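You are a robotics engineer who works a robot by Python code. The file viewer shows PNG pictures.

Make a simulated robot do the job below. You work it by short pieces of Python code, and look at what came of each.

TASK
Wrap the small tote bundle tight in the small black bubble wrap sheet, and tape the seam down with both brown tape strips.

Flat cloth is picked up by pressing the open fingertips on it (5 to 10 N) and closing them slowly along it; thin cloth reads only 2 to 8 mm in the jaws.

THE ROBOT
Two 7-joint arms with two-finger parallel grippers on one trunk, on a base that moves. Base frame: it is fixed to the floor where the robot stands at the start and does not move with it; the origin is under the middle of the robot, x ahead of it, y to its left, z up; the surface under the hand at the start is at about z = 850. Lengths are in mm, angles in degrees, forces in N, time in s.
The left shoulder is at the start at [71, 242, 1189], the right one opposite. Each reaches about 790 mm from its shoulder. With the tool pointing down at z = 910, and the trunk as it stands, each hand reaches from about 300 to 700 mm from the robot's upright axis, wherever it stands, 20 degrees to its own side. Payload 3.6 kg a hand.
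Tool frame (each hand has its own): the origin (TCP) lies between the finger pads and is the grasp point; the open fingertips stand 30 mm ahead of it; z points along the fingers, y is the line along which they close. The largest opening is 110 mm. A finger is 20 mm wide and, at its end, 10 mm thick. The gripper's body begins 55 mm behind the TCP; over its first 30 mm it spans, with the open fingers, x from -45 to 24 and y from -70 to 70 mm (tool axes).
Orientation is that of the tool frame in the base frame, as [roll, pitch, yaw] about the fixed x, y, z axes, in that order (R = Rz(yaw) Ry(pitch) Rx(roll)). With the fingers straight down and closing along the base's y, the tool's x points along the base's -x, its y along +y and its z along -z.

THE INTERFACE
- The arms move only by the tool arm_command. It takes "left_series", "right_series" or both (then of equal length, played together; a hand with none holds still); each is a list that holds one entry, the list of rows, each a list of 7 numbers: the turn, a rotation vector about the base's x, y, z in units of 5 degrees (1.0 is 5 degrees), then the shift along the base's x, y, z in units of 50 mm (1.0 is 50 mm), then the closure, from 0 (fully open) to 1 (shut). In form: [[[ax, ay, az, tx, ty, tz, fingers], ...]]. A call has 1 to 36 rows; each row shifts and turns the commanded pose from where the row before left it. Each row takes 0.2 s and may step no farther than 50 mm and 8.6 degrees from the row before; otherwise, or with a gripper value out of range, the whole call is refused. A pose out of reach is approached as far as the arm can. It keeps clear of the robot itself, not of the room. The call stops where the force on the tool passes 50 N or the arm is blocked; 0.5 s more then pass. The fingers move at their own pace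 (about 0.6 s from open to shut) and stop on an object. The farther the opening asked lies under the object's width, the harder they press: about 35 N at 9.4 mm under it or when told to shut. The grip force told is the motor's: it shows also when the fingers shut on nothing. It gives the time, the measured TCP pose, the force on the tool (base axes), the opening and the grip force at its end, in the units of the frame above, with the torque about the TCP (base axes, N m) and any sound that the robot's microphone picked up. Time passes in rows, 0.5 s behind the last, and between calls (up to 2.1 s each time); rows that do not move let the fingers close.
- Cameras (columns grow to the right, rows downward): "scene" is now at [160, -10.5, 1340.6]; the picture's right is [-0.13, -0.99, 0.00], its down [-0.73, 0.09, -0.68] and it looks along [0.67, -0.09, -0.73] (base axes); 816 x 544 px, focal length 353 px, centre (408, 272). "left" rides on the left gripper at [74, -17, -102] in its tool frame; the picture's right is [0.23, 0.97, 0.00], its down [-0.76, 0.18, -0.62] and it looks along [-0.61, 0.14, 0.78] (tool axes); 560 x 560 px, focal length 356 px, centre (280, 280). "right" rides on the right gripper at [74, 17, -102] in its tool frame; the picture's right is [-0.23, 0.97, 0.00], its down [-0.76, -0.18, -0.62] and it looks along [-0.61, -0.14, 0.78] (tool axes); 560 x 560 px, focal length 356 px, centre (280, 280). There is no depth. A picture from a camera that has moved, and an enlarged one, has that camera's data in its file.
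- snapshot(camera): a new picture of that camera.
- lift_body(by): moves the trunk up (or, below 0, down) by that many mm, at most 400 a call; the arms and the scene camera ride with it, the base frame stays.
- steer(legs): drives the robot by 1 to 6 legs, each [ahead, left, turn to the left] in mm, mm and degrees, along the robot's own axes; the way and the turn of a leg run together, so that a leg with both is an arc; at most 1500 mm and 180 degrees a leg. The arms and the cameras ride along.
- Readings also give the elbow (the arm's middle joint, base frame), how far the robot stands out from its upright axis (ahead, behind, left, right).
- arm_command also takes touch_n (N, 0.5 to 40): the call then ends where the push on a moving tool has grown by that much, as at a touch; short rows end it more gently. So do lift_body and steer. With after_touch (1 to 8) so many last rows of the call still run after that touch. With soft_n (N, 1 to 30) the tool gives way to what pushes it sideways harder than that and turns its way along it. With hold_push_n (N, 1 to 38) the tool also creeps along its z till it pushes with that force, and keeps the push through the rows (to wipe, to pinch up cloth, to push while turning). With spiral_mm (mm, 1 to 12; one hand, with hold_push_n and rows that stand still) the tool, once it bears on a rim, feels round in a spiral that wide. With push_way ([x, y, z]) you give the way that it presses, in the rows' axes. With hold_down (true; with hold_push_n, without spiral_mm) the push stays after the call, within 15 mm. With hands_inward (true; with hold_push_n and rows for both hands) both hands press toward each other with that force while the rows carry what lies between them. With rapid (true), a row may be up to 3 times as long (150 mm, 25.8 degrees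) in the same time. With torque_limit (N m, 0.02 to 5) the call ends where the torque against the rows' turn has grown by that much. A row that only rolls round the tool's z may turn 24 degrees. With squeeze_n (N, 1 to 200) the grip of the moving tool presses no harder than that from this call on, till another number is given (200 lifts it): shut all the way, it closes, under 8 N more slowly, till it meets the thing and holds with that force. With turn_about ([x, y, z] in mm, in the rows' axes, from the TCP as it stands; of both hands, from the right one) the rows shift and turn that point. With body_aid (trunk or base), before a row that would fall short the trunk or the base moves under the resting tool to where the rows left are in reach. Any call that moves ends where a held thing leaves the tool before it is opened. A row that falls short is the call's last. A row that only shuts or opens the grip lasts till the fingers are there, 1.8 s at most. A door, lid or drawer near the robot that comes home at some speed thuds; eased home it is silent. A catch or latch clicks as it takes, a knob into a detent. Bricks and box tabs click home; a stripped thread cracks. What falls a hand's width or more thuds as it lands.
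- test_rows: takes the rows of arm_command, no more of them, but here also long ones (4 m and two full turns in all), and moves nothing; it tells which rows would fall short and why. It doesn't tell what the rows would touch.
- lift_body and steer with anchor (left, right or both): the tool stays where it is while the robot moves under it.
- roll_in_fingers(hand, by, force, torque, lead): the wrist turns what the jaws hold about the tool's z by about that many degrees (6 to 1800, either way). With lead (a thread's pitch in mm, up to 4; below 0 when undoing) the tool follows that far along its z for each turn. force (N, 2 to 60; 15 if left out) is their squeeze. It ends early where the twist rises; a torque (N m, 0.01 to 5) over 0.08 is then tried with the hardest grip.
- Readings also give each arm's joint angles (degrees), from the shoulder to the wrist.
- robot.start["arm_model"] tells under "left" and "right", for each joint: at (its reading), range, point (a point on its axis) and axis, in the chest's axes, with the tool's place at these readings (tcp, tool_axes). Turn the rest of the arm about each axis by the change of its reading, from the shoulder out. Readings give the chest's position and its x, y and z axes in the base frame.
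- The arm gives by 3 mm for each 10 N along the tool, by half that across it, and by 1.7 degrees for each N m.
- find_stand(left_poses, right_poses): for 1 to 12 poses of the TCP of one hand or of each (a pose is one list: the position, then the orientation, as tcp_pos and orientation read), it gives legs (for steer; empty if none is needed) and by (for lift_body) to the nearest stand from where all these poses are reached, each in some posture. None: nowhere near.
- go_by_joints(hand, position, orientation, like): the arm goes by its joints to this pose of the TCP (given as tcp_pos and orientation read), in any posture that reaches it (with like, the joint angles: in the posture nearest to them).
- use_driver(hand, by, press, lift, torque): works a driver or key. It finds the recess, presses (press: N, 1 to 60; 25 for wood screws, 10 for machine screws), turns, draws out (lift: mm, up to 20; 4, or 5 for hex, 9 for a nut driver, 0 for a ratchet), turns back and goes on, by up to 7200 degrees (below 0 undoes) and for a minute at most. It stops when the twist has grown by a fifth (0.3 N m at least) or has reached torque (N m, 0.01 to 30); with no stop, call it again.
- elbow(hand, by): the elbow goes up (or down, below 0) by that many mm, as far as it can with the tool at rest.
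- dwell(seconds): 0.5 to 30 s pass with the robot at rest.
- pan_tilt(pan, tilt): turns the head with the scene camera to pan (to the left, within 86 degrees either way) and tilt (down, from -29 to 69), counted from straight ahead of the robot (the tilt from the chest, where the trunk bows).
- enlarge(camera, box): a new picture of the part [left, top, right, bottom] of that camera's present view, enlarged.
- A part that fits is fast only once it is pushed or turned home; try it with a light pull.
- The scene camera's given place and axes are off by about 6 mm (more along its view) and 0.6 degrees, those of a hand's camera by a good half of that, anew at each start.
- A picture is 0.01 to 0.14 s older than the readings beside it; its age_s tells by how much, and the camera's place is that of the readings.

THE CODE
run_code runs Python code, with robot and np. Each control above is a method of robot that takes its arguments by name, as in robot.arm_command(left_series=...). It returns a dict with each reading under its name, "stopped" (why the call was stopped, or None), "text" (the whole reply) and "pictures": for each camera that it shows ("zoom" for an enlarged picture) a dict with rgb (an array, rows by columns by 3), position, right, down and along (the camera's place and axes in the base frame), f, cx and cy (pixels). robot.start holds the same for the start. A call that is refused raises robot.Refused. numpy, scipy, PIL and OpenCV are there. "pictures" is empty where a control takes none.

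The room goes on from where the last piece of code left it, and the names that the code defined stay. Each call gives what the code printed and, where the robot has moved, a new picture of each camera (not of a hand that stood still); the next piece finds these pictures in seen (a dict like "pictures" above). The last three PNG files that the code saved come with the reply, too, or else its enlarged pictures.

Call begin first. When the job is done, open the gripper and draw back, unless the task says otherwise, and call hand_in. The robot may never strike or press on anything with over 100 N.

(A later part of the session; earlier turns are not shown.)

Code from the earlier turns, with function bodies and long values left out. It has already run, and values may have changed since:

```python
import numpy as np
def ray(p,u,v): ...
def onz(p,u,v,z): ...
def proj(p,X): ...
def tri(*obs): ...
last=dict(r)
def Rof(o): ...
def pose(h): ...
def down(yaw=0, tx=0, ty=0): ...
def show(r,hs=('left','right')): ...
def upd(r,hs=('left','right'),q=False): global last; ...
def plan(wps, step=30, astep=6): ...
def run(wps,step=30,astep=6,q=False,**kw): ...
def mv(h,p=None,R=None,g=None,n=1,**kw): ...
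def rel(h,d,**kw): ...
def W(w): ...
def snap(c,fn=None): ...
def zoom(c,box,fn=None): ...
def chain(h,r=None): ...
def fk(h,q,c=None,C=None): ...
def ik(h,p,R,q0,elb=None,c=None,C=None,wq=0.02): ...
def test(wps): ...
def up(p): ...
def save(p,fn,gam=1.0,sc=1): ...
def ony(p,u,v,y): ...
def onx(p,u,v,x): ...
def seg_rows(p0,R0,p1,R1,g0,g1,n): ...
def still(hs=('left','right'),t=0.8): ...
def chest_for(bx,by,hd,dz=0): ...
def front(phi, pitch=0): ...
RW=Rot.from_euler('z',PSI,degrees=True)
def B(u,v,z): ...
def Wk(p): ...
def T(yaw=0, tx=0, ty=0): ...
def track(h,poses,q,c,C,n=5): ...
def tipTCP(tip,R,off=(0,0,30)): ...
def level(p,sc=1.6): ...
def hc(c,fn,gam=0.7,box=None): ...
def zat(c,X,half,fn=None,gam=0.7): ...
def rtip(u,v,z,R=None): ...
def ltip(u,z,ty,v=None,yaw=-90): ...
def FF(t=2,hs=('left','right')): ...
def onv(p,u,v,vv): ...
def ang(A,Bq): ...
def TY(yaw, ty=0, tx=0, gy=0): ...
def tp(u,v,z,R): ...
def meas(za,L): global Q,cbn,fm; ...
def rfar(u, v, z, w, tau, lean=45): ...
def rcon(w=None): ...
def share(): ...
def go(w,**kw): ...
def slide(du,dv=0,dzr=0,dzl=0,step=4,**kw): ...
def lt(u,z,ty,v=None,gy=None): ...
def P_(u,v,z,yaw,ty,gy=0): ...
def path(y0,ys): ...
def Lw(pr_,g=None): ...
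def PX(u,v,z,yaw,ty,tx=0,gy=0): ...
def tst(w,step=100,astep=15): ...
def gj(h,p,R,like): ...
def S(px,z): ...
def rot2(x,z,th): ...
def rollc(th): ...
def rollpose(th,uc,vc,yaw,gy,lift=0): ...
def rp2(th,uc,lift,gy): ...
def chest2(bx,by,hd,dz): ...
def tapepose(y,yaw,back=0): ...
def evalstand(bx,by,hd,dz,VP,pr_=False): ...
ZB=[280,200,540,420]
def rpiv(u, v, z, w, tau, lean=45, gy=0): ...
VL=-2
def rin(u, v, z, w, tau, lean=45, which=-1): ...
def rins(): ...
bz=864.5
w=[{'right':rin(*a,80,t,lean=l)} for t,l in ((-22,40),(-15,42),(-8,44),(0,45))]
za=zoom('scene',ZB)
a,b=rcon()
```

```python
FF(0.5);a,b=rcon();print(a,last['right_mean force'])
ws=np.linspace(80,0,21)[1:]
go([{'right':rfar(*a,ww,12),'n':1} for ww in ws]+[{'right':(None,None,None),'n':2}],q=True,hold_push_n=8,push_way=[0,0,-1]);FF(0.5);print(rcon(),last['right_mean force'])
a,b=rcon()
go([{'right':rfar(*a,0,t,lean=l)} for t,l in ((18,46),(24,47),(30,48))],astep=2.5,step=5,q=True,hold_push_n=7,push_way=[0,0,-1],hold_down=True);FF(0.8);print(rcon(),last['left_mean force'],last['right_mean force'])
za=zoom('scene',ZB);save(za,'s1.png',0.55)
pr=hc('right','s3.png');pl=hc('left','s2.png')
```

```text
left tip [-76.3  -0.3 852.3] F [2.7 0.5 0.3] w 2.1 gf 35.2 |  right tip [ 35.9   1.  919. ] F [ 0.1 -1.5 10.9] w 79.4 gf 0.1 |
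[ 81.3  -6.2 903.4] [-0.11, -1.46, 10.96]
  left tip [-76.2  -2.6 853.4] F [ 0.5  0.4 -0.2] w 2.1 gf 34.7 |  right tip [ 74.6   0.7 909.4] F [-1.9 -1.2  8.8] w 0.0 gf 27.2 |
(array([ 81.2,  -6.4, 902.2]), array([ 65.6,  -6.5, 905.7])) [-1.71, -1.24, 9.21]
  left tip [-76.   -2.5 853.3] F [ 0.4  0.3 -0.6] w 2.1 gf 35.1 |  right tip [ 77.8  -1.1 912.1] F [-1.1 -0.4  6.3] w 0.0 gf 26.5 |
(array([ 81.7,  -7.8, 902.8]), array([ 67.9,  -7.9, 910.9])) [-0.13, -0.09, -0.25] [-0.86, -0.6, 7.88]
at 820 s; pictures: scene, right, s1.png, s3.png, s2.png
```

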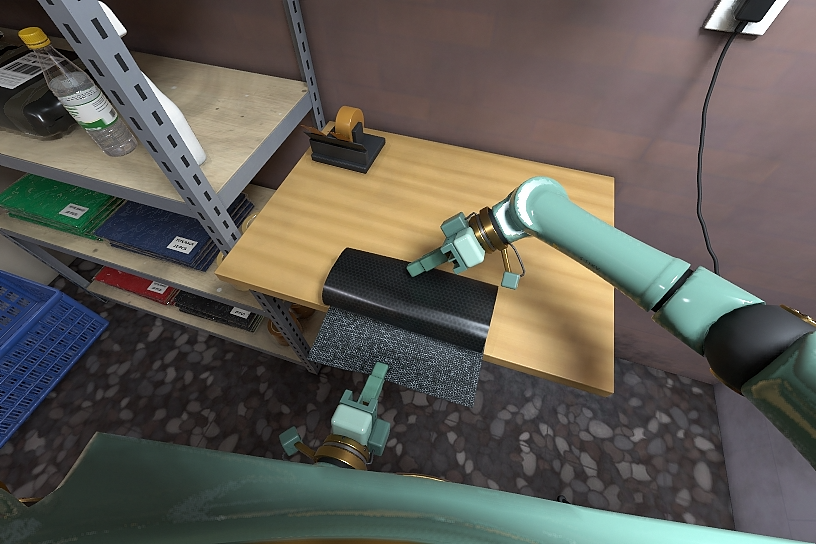

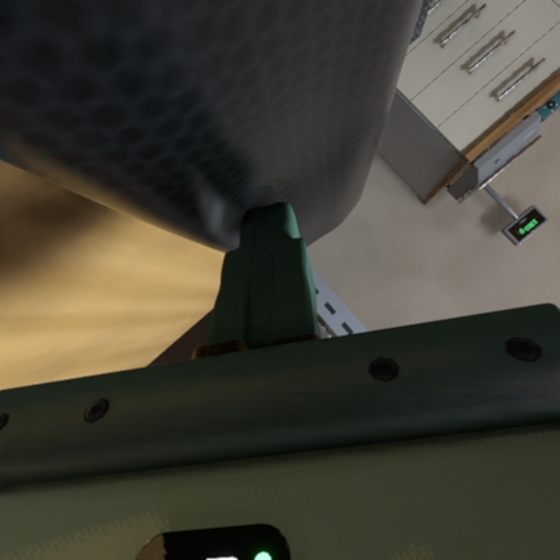

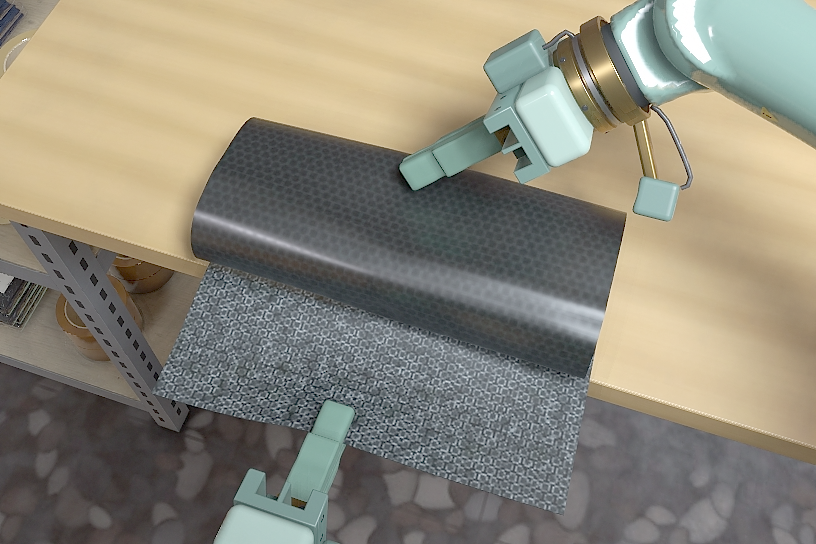

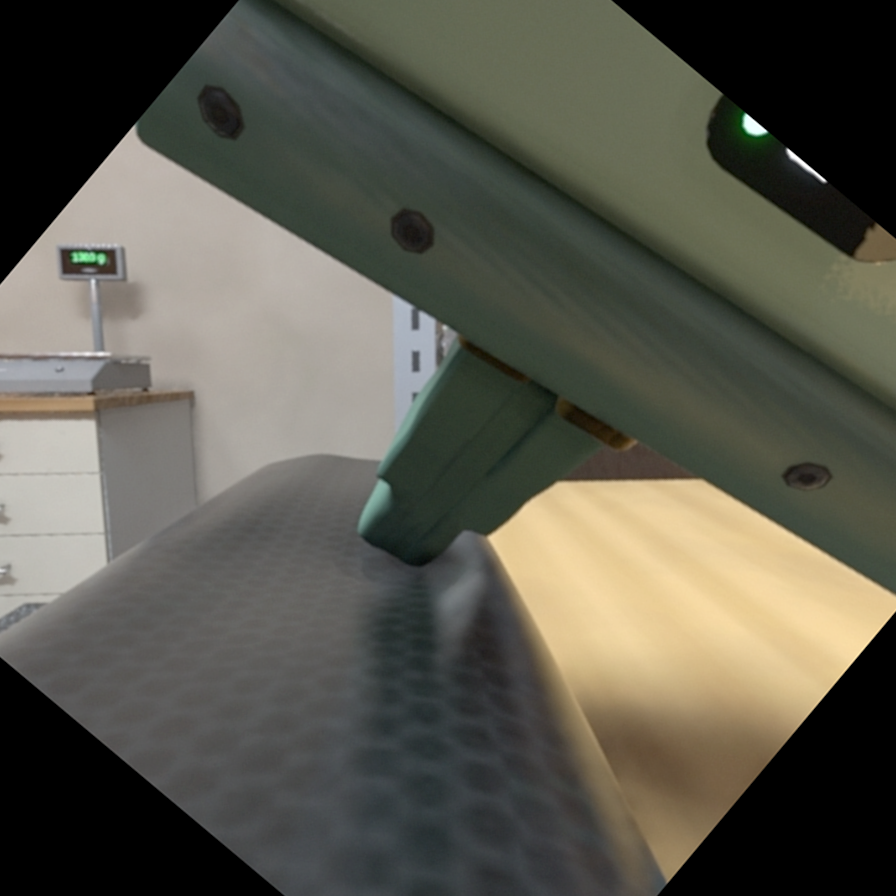

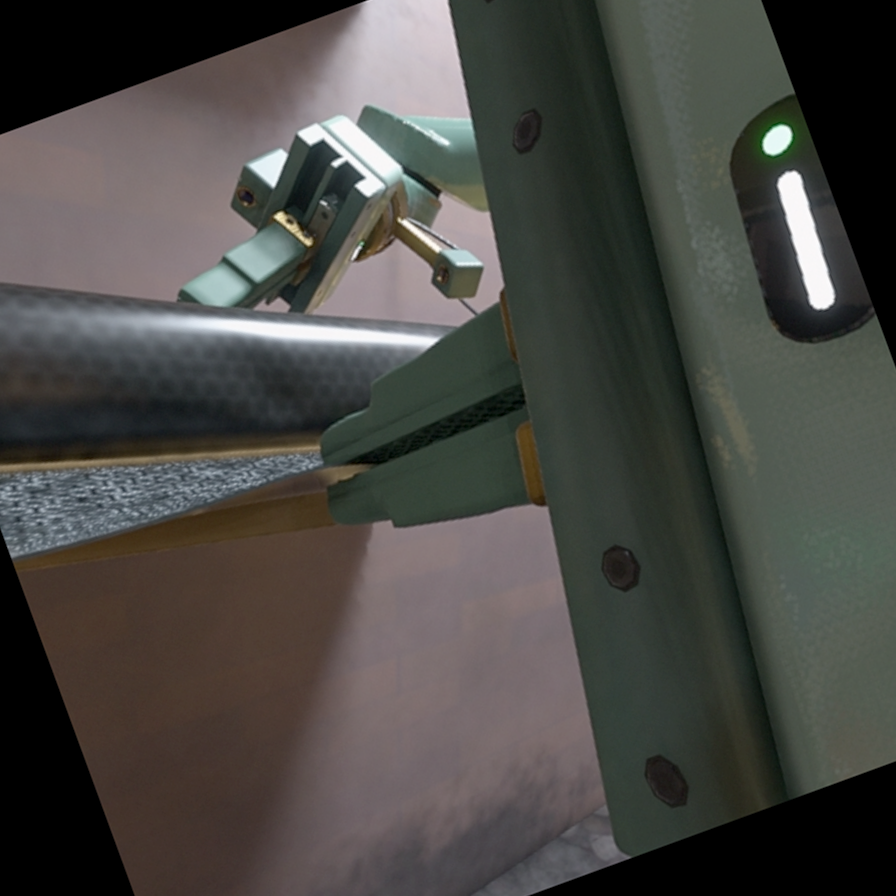

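```python
def sil(zp,far,near):
    f=[Wk(onz(zp,*px,897))+[2.6,1.4,0] for px in far];n=[Wk(onz(zp,*px,872))+[2.6,1.4,0] for px in near]
    print('far',f[0],f[1],round(ang(f[1],f[0])-90,1),'near',n[0],n[1],round(ang(n[1],n[0])-90,1))
sil(za,[(252,118),(626,212)],[(194,259),(588,376)])
r=mv('right',None,None,None,n=3,hold_push_n=5.5,push_way=[0,0,-1],q=True)
for k in range(3):
    p,R=pose('right')
    go([{'right':(p+RW.apply([4.5,0,0]),R,None),'n':3}],q=True,hold_push_n=5.5,push_way=[0,0,-1],hold_down=True)
    upd(robot.dwell(seconds=0.7),q=True);print(rcon()[0],last['left_mean force'],last['right_mean force'])
za=zoom('scene',ZB);save(za,'s1.png',0.55)
pr=hc('right','s3.png')
```

```text
far [104.  130.3 897. ] [ 108.3 -146.3  897. ] 0.9 near [ -5.8 129.9 872. ] [  -5. -147.  872.] 0.2
[ 84.9  -5.4 903.2] [0.32, -0.08, 0.14] [-1.82, -0.71, 5.59]
[ 89.8  -6.4 902.7] [0.37, 0.01, -0.01] [-1.55, -0.44, 5.21]
[ 95.5  -4.9 903.4] [0.15, 0.34, 0.22] [-1.45, -0.87, 5.51]
at 826 s; pictures: scene, right, s1.png, s3.png
```

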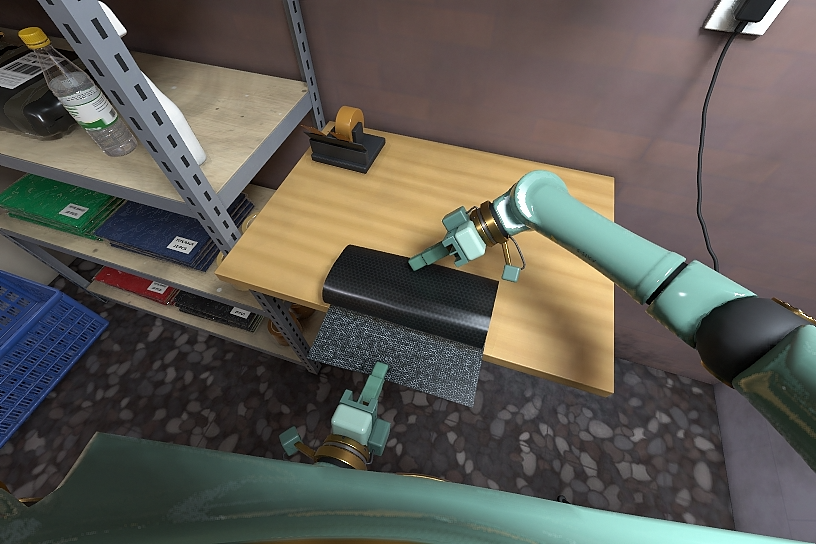

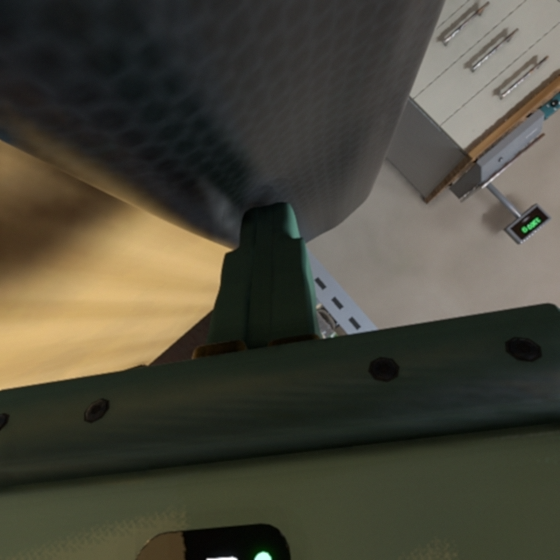

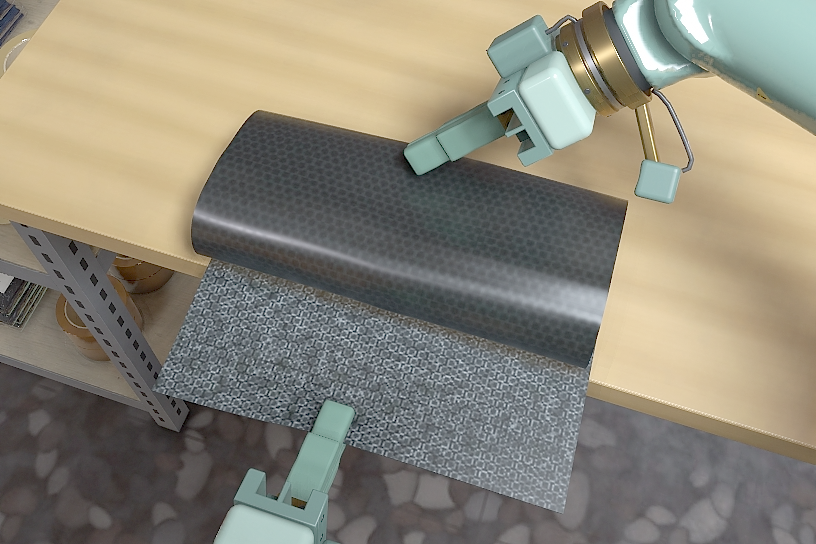

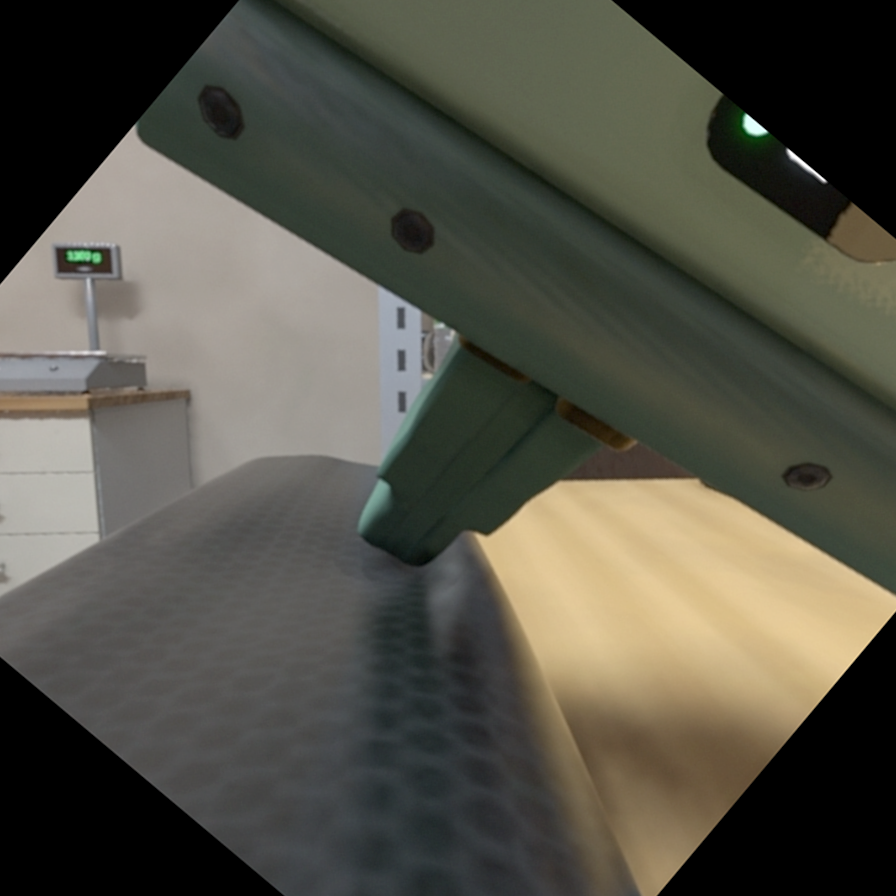

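```python
def rnear(u,v,z,w,tau,lean=45):
    R=T(90,tx=lean,ty=tau);return (tipTCP(B(u,v,z),R,(9,(w/2+8),29)),R,W(w))
HP=dict(hold_push_n=6,push_way=[0,0,-1],q=True)
def st(n): upd(robot.dwell(seconds=0.5),q=True);print(n,rcon(),last['right_grip_width'],last['left_mean force'],last['right_mean force'])
a,b=rcon();go([{'right':rfar(*a,0,t,lean=l)} for t,l in ((22,47),(14,46),(8,45))],astep=2.5,step=5,**HP);st('rock')
a,b=rcon();go([{'right':rfar(*a,ww,8),'n':1} for ww in (4.5,9,13.5)]+[{'right':(None,None,None),'n':2}],**HP);st('open')
a,b=rcon();wv=last['right_grip_width']
w=[{'right':rfar(*a,wv,4)},{'right':rfar(*a,wv,0)}]+[{'right':rnear(a[0]-wv-16,a[1],a[2],wv,t)} for t in (-4,-8)]
w=[{'right':(x['right'][0],x['right'][1],None)} for x in w]
go(w,astep=2,step=5,**HP);st('over')
a,b=rcon();go([{'right':rnear(*b,ww,-8),'n':1} for ww in (9,4.5,0)]+[{'right':(None,None,None),'n':2}],**HP);st('shut')
a,b=rcon()
w=[{'right':rnear(*b,0,-4)},{'right':rnear(*b,0,0)}]+[{'right':rfar(b[0]+16,b[1],b[2],0,t,lean=l)} for t,l in ((8,45),(16,46),(24,47),(30,48))]
go(w,astep=2.5,step=5,hold_down=True,**HP);st('back')
za=zoom('scene',ZB);save(za,'s1.png',0.55)
pr=hc('right','s3.png')
```

```text
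rock (array([ 95.4,  -6.5, 902.4]), array([ 79.6,  -6.4, 904.6])) 0.0 [0.5, 0.04, -0.36] [-1.34, -0.56, 4.71]
open (array([ 95.3,  -6.7, 902.3]), array([ 66.1,  -6.5, 906.3])) 13.5 [-0.09, 0.07, 0.06] [1.63, -0.18, 7.01]
over (array([ 95.6,  -6.2, 906.6]), array([ 66.7,  -6.3, 902.8])) 13.2 [-0.3, 0.02, -0.07] [0.43, 0.1, 6.67]
shut (array([ 83. ,  -5.8, 905.6]), array([ 67. ,  -5.8, 903.3])) 0.1 [-0.3, 0.43, 0.05] [1.03, 0.44, 5.31]
back (array([ 82. ,  -6.9, 904.1]), array([ 68. ,  -6.9, 912.1])) 0.1 [0.0, 0.29, -0.03] [0.89, 0.21, 5.13]
at 840 s; pictures: scene, right, s1.png, s3.png
```

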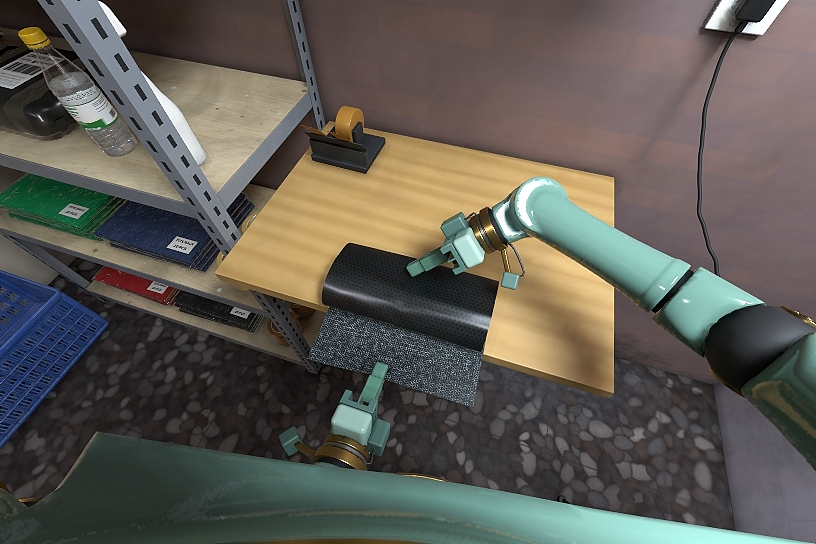

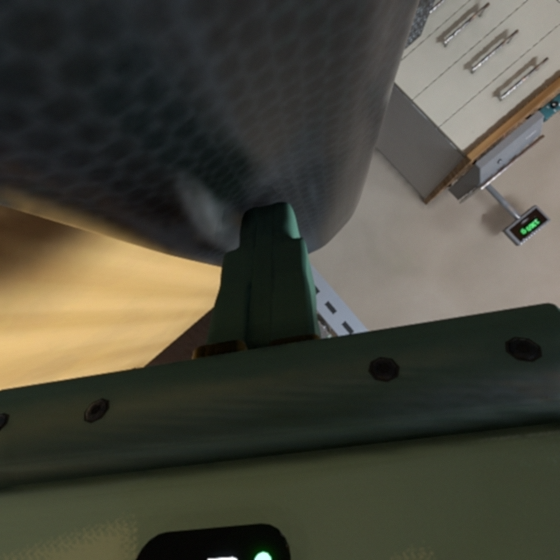

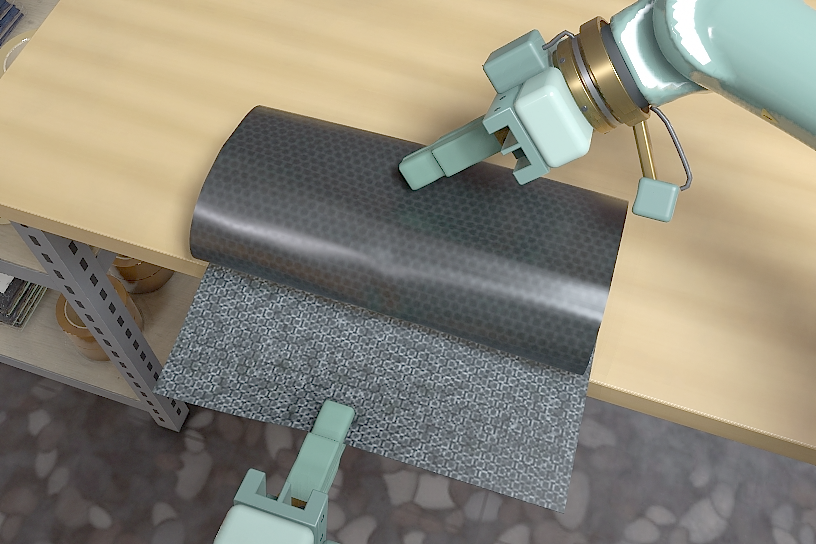

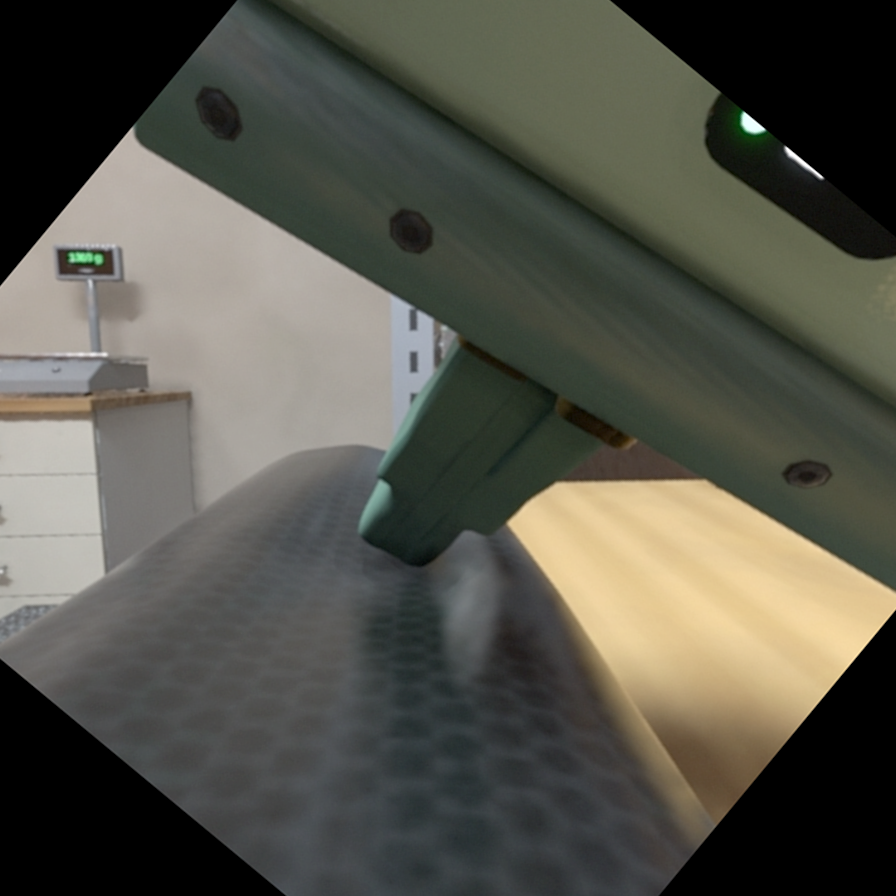

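```python
print('before claw');sil(za,[(262,110),(626,212)],[(187,270),(589,392)])
print('after claw');sil(za,[(259,112),(626,208)],[(196,250),(588,376)])
print('after closing');sil(za,[(252,118),(626,212)],[(194,259),(588,376)])
print('after tread');sil(za,[(258,110),(628,201)],[(193,254),(588,366)])
print('now');sil(za,[(259,105),(628,201)],[(191,259),(584,373)])
zz=zoom('scene',[310,235,510,368]);save(zz,'s1.png',0.5)
pl=hc('left','s2.png')
```

```text
before claw
far [113.3 126.2 897. ] [ 108.5 -146.3  897. ] -1.0 near [-15.  130.8 872. ] [ -15.1 -149.6  872. ] -0.0
after claw
far [110.9 127.6 897. ] [ 111.7 -145.7  897. ] 0.2 near [  1.3 131.8 872. ] [  -4.8 -146.9  872. ] -1.2
after closing
far [104.1 130.3 897. ] [ 108.5 -146.3  897. ] 0.9 near [ -5.7 130.  872. ] [  -4.8 -146.9  872. ] 0.2
after tread
far [112.4 129.  897. ] [ 117.8 -146.   897. ] 1.1 near [ -2.3 132.4 872. ] [   1.8 -145.6  872. ] 0.8
now
far [117.  130.2 897. ] [ 117.8 -146.   897. ] 0.2 near [ -6.3 131.9 872. ] [  -3.6 -144.1  872. ] 0.6
at 840 s; pictures: s1.png, s2.png
```

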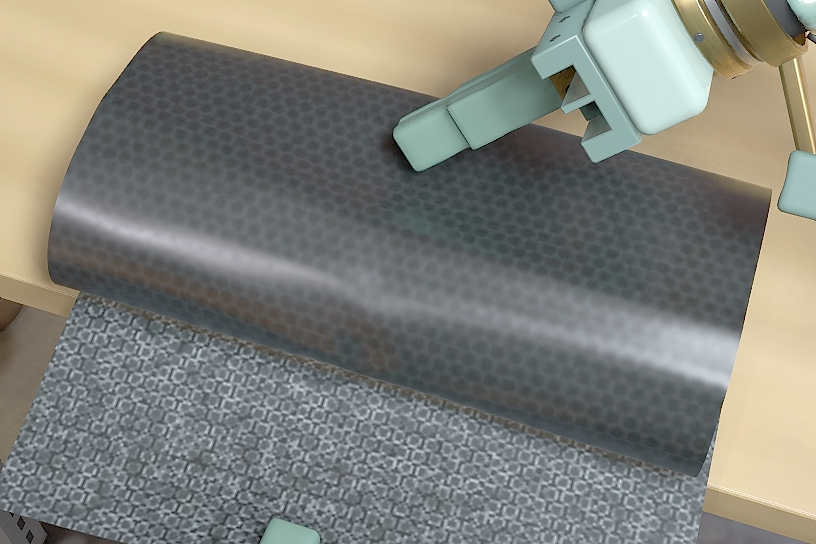

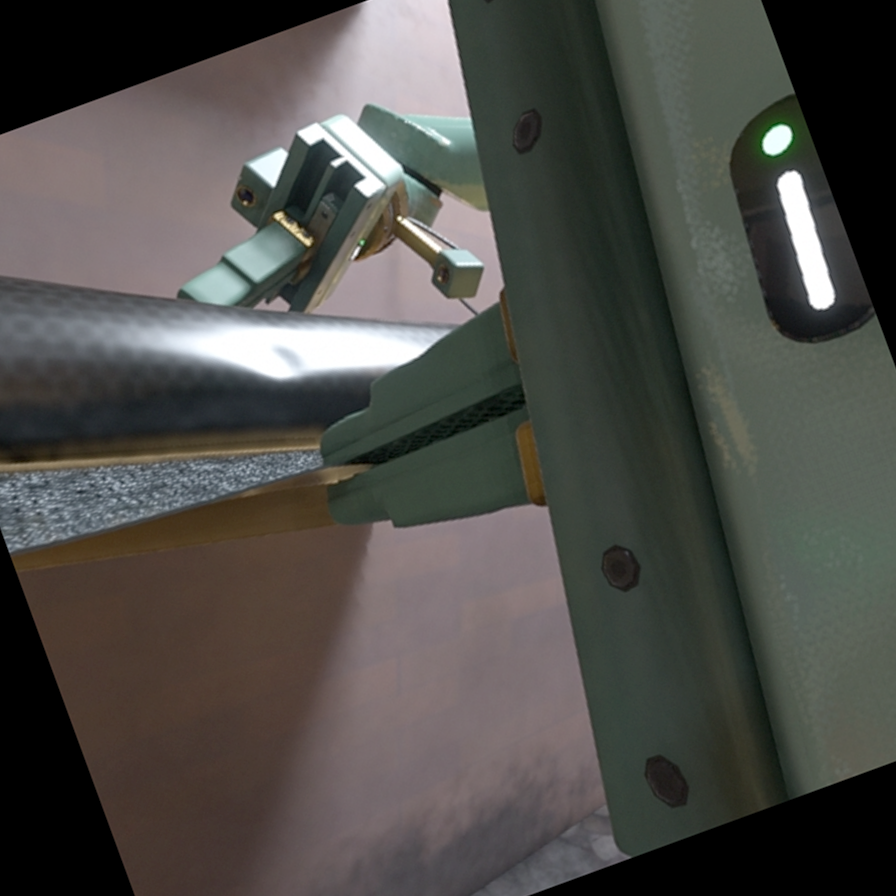

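```python
HP=dict(hold_push_n=10,push_way=[0,0,-1],q=True)
mv('right',None,None,None,n=4,**HP)
a,b=rcon()
w=[{'right':rfar(*a,0,t,lean=l)} for t,l in ((22,47),(14,45),(10,45))]+[{'right':rfar(*a,ww,10),'n':1} for ww in np.linspace(0,88,21)[1:]]+[{'right':(None,None,None),'n':2}]
go(w,astep=3,step=8,**HP);st('open')
a,b=rcon()
w=[{'right':rfar(*a,88,t)} for t in (5,0)]+[{'right':rin(a[0]-7,a[1],a[2],88,t,lean=l)} for t,l in ((-6,43),(-12,41),(-16.5,40))]
go(w,astep=2.5,step=5,hold_down=True,**HP);st('rock');print(rins())
za=zoom('scene',ZB);save(za,'s1.png',0.55)
pr=hc('right','s3.png')
```

```text
open (array([ 84.1,  -7.1, 902.3]), array([-19.1,  -6.4, 918.6])) 88.5 [0.34, 0.2, -0.1] [2.11, -0.34, 9.67]
rock (array([ 82.7,  -6.6, 905. ]), array([-17.8,  -7.1, 875.3])) 88.9 [0.08, 0.25, -0.19] [0.42, 1.08, 7.35]
[array([ 76. ,  -6.6, 903. ]), array([-11.1,  -7.1, 877.2])]
at 851 s; pictures: scene, right, s1.png, s3.png
```

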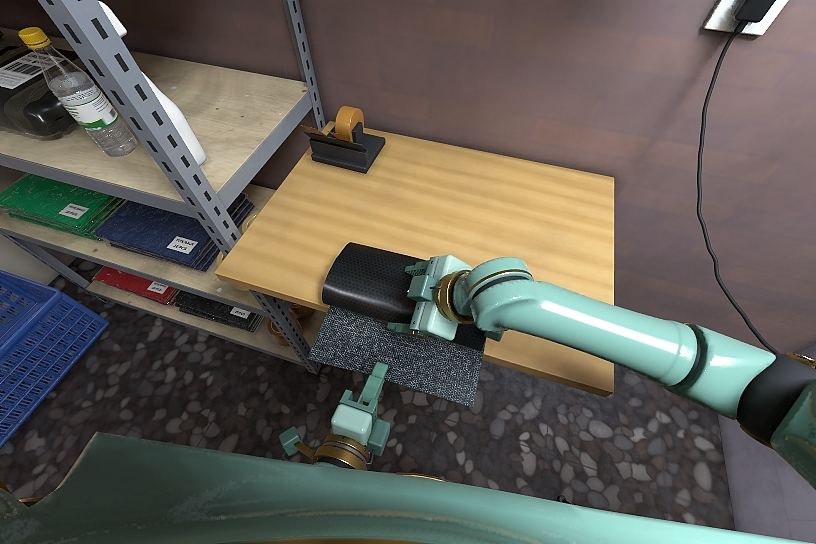

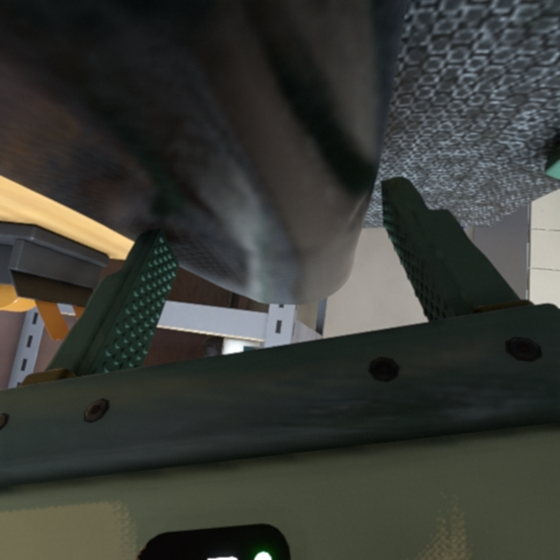

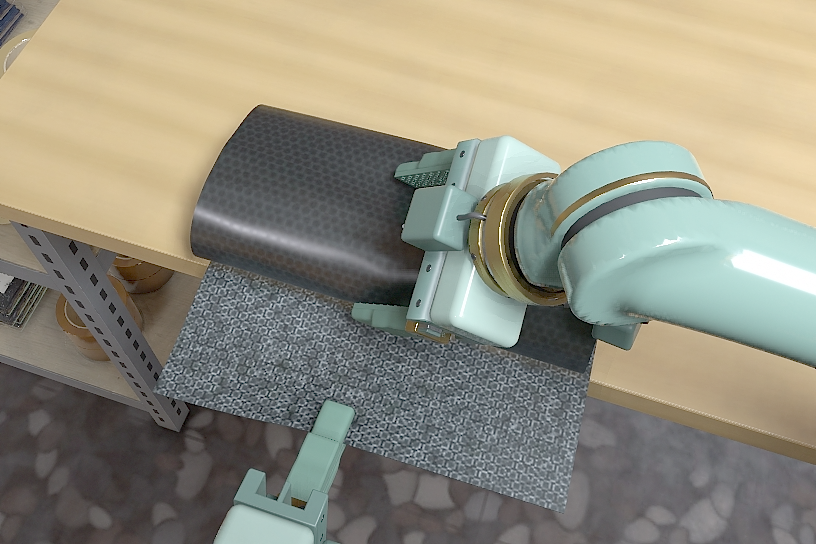

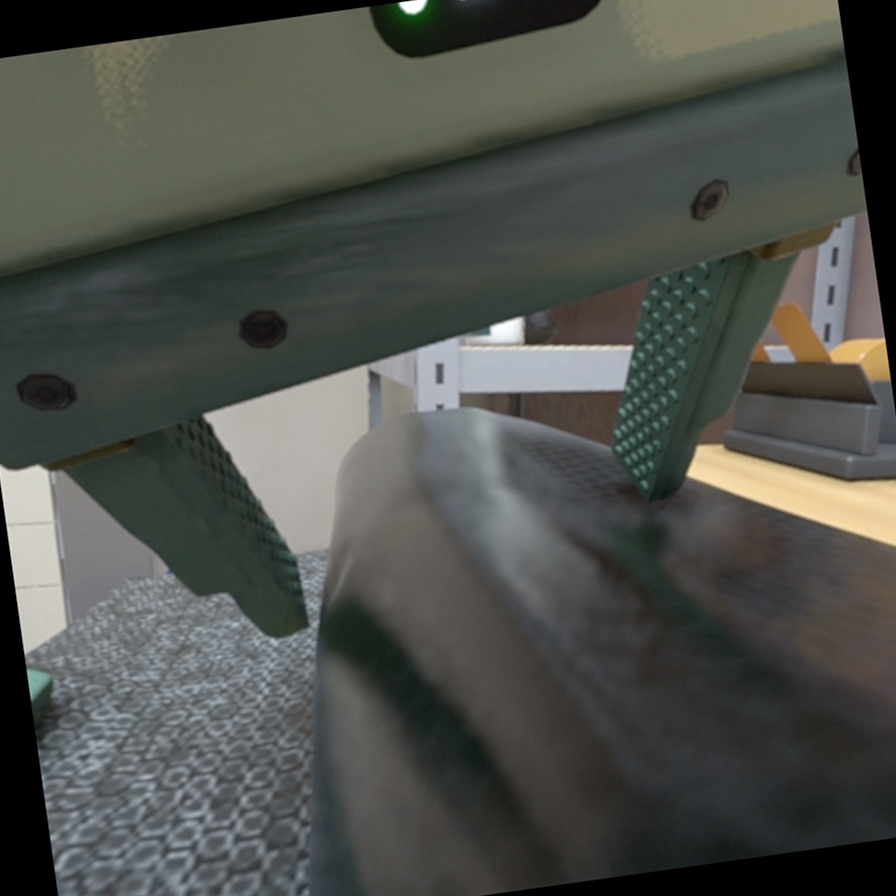

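```python
def cl(u,z,t,ww=88.5,lean=39,v=-7.5): 
    p,R,g=rin(u,v,z,ww,t,lean=lean,which=1);return {'right':(p,R,None)}
def rd(n): upd(robot.dwell(seconds=0.6),q=True);print(n,rins()[1],Wk(pose('left')[0]+pose('left')[1].apply([0,0,30])),last['left_mean force'],last['right_mean force'])
go([cl(-7,878,-17,lean=40),cl(-5,877.5,-21)],step=2,astep=2,q=True);rd('a')
go([cl(-1,873,-25)],step=1.5,astep=2,q=True);rd('b')
go([cl(2,865,-30)],step=1.5,astep=2,q=True);rd('c')
za=zoom('scene',ZB);save(za,'s1.png',0.55)
pr=hc('right','s3.png');pl=hc('left','s2.png')
```

```text
a [ -6.4  -7.7 873.4] [-75.7  -2.3 853.3] [0.1, -0.22, 0.18] [-0.16, 0.19, 0.04]
b [ -2.6  -6.5 873.8] [-75.6  -2.4 853.2] [0.34, 0.28, 0.16] [-0.34, 0.17, 0.38]
c [  4.4  -6.5 866.8] [-75.6  -2.4 853.2] [0.73, -0.06, -0.21] [-0.84, -0.26, 0.64]
at 857 s; pictures: scene, right, s1.png, s3.png, s2.png
```

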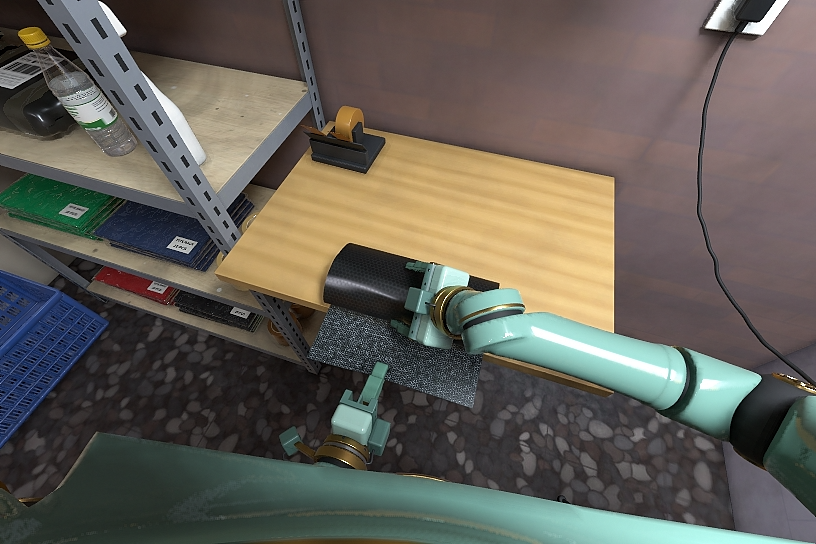

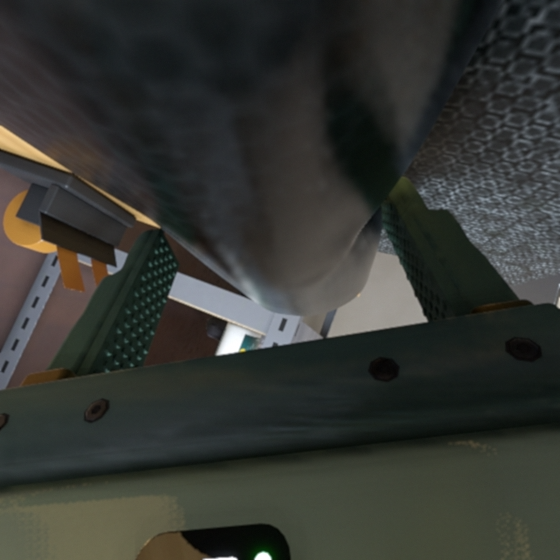

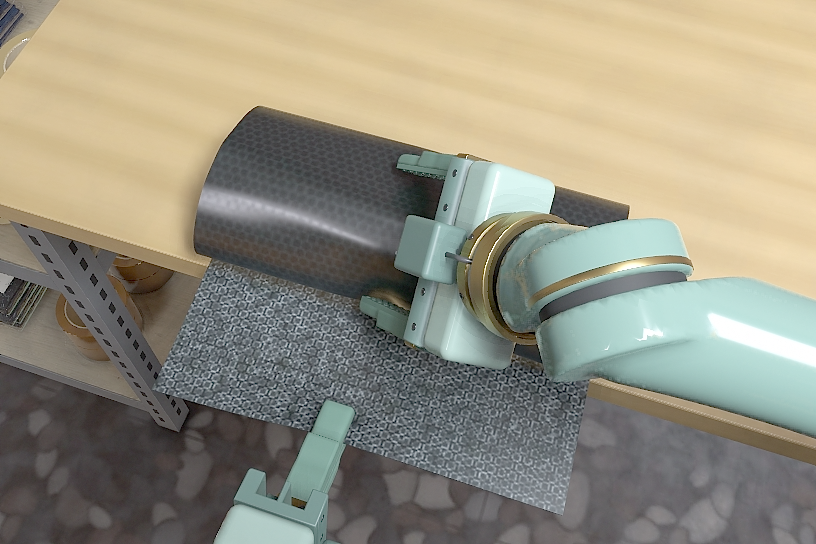

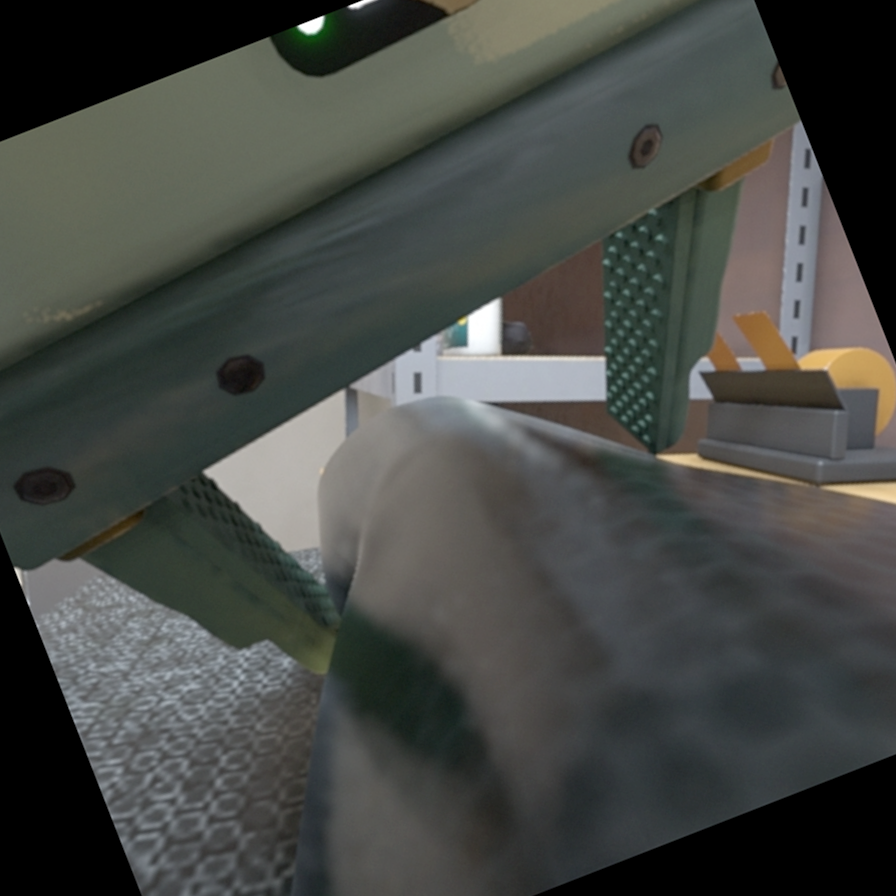

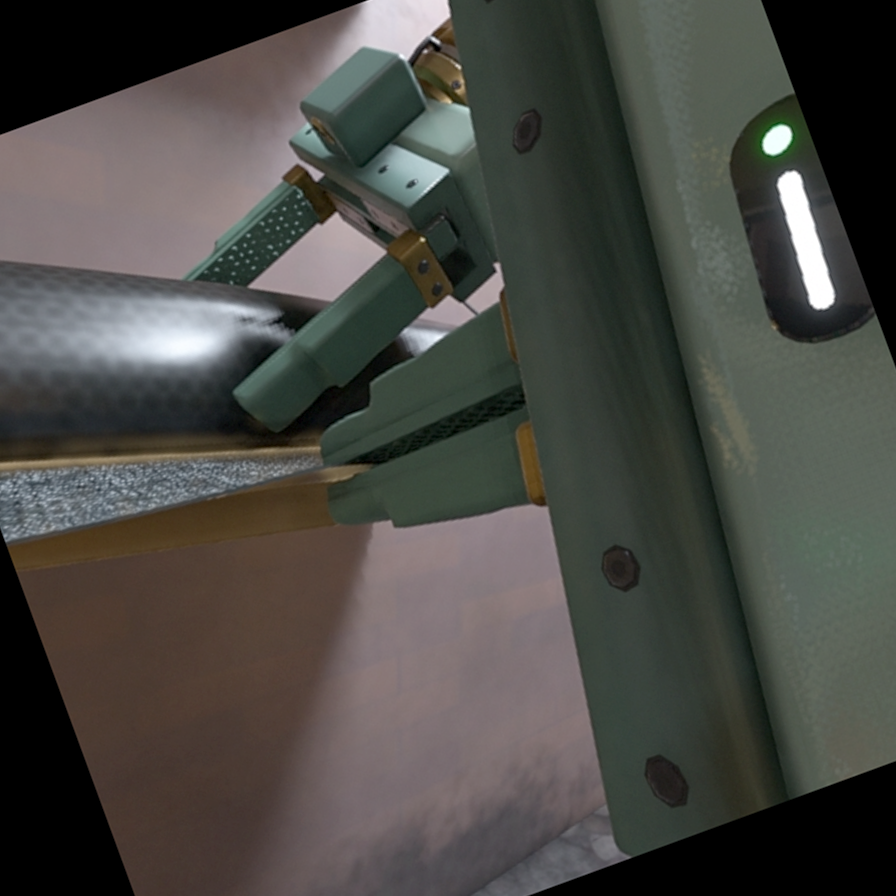

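```python
ok=False
for u in (-79,-82):
    go([Lw(PX(u,VL,851.5,-90,-71))],step=2,q=True);rd(u)
    if last['left_mean force'][0]>3.5: ok=True;break
uu=4.4
while not ok and uu<26:
    uu+=3 if last['left_mean force'][0]<2 else 1.5
    go([cl(uu,865,-30)],step=1.5,astep=2,q=True);rd(uu)
    ok=last['left_mean force'][0]>3.5
za=zoom('scene',ZB);save(za,'s1.png',0.55)
pr=hc('right','s3.png');pl=hc('left','s2.png')
```

```text
-79 [  4.2  -6.8 866.8] [-79.8  -0.6 851.1] [1.28, 0.2, 0.16] [-0.66, -0.3, 0.27]
-82 [  4.1  -6.8 866.8] [-81.8  -3.8 851.5] [1.53, 0.22, -0.38] [-1.12, -0.15, 0.32]
7.4 [  6.2  -9.1 862.9] [-81.8  -3.7 851.5] [1.69, -0.03, -0.28] [-1.24, 0.31, 0.19]
10.4 [ 11.1  -6.5 865.5] [-81.8  -3.8 851.5] [1.69, 0.22, 0.27] [-1.12, -0.26, 0.03]
13.4 [ 13.2  -6.8 864.7] [-81.7  -3.7 851.5] [2.15, 0.49, 0.28] [-2.4, -0.1, 0.72]
14.9 [ 15.2  -9.3 866.5] [-81.4  -3.7 851.6] [2.79, -0.11, 0.14] [-3.08, 0.32, 0.54]
16.4 [ 15.5  -6.2 864.1] [-81.3  -3.7 851.6] [3.37, -0.15, -0.24] [-3.55, -0.63, 1.6]
17.9 [ 17.9  -7.4 864.4] [-80.4  -2.8 850.9] [4.47, 0.09, -0.12] [-4.93, 0.4, 1.16]
at 868 s; pictures: scene, right, left, s1.png, s3.png, s2.png
```

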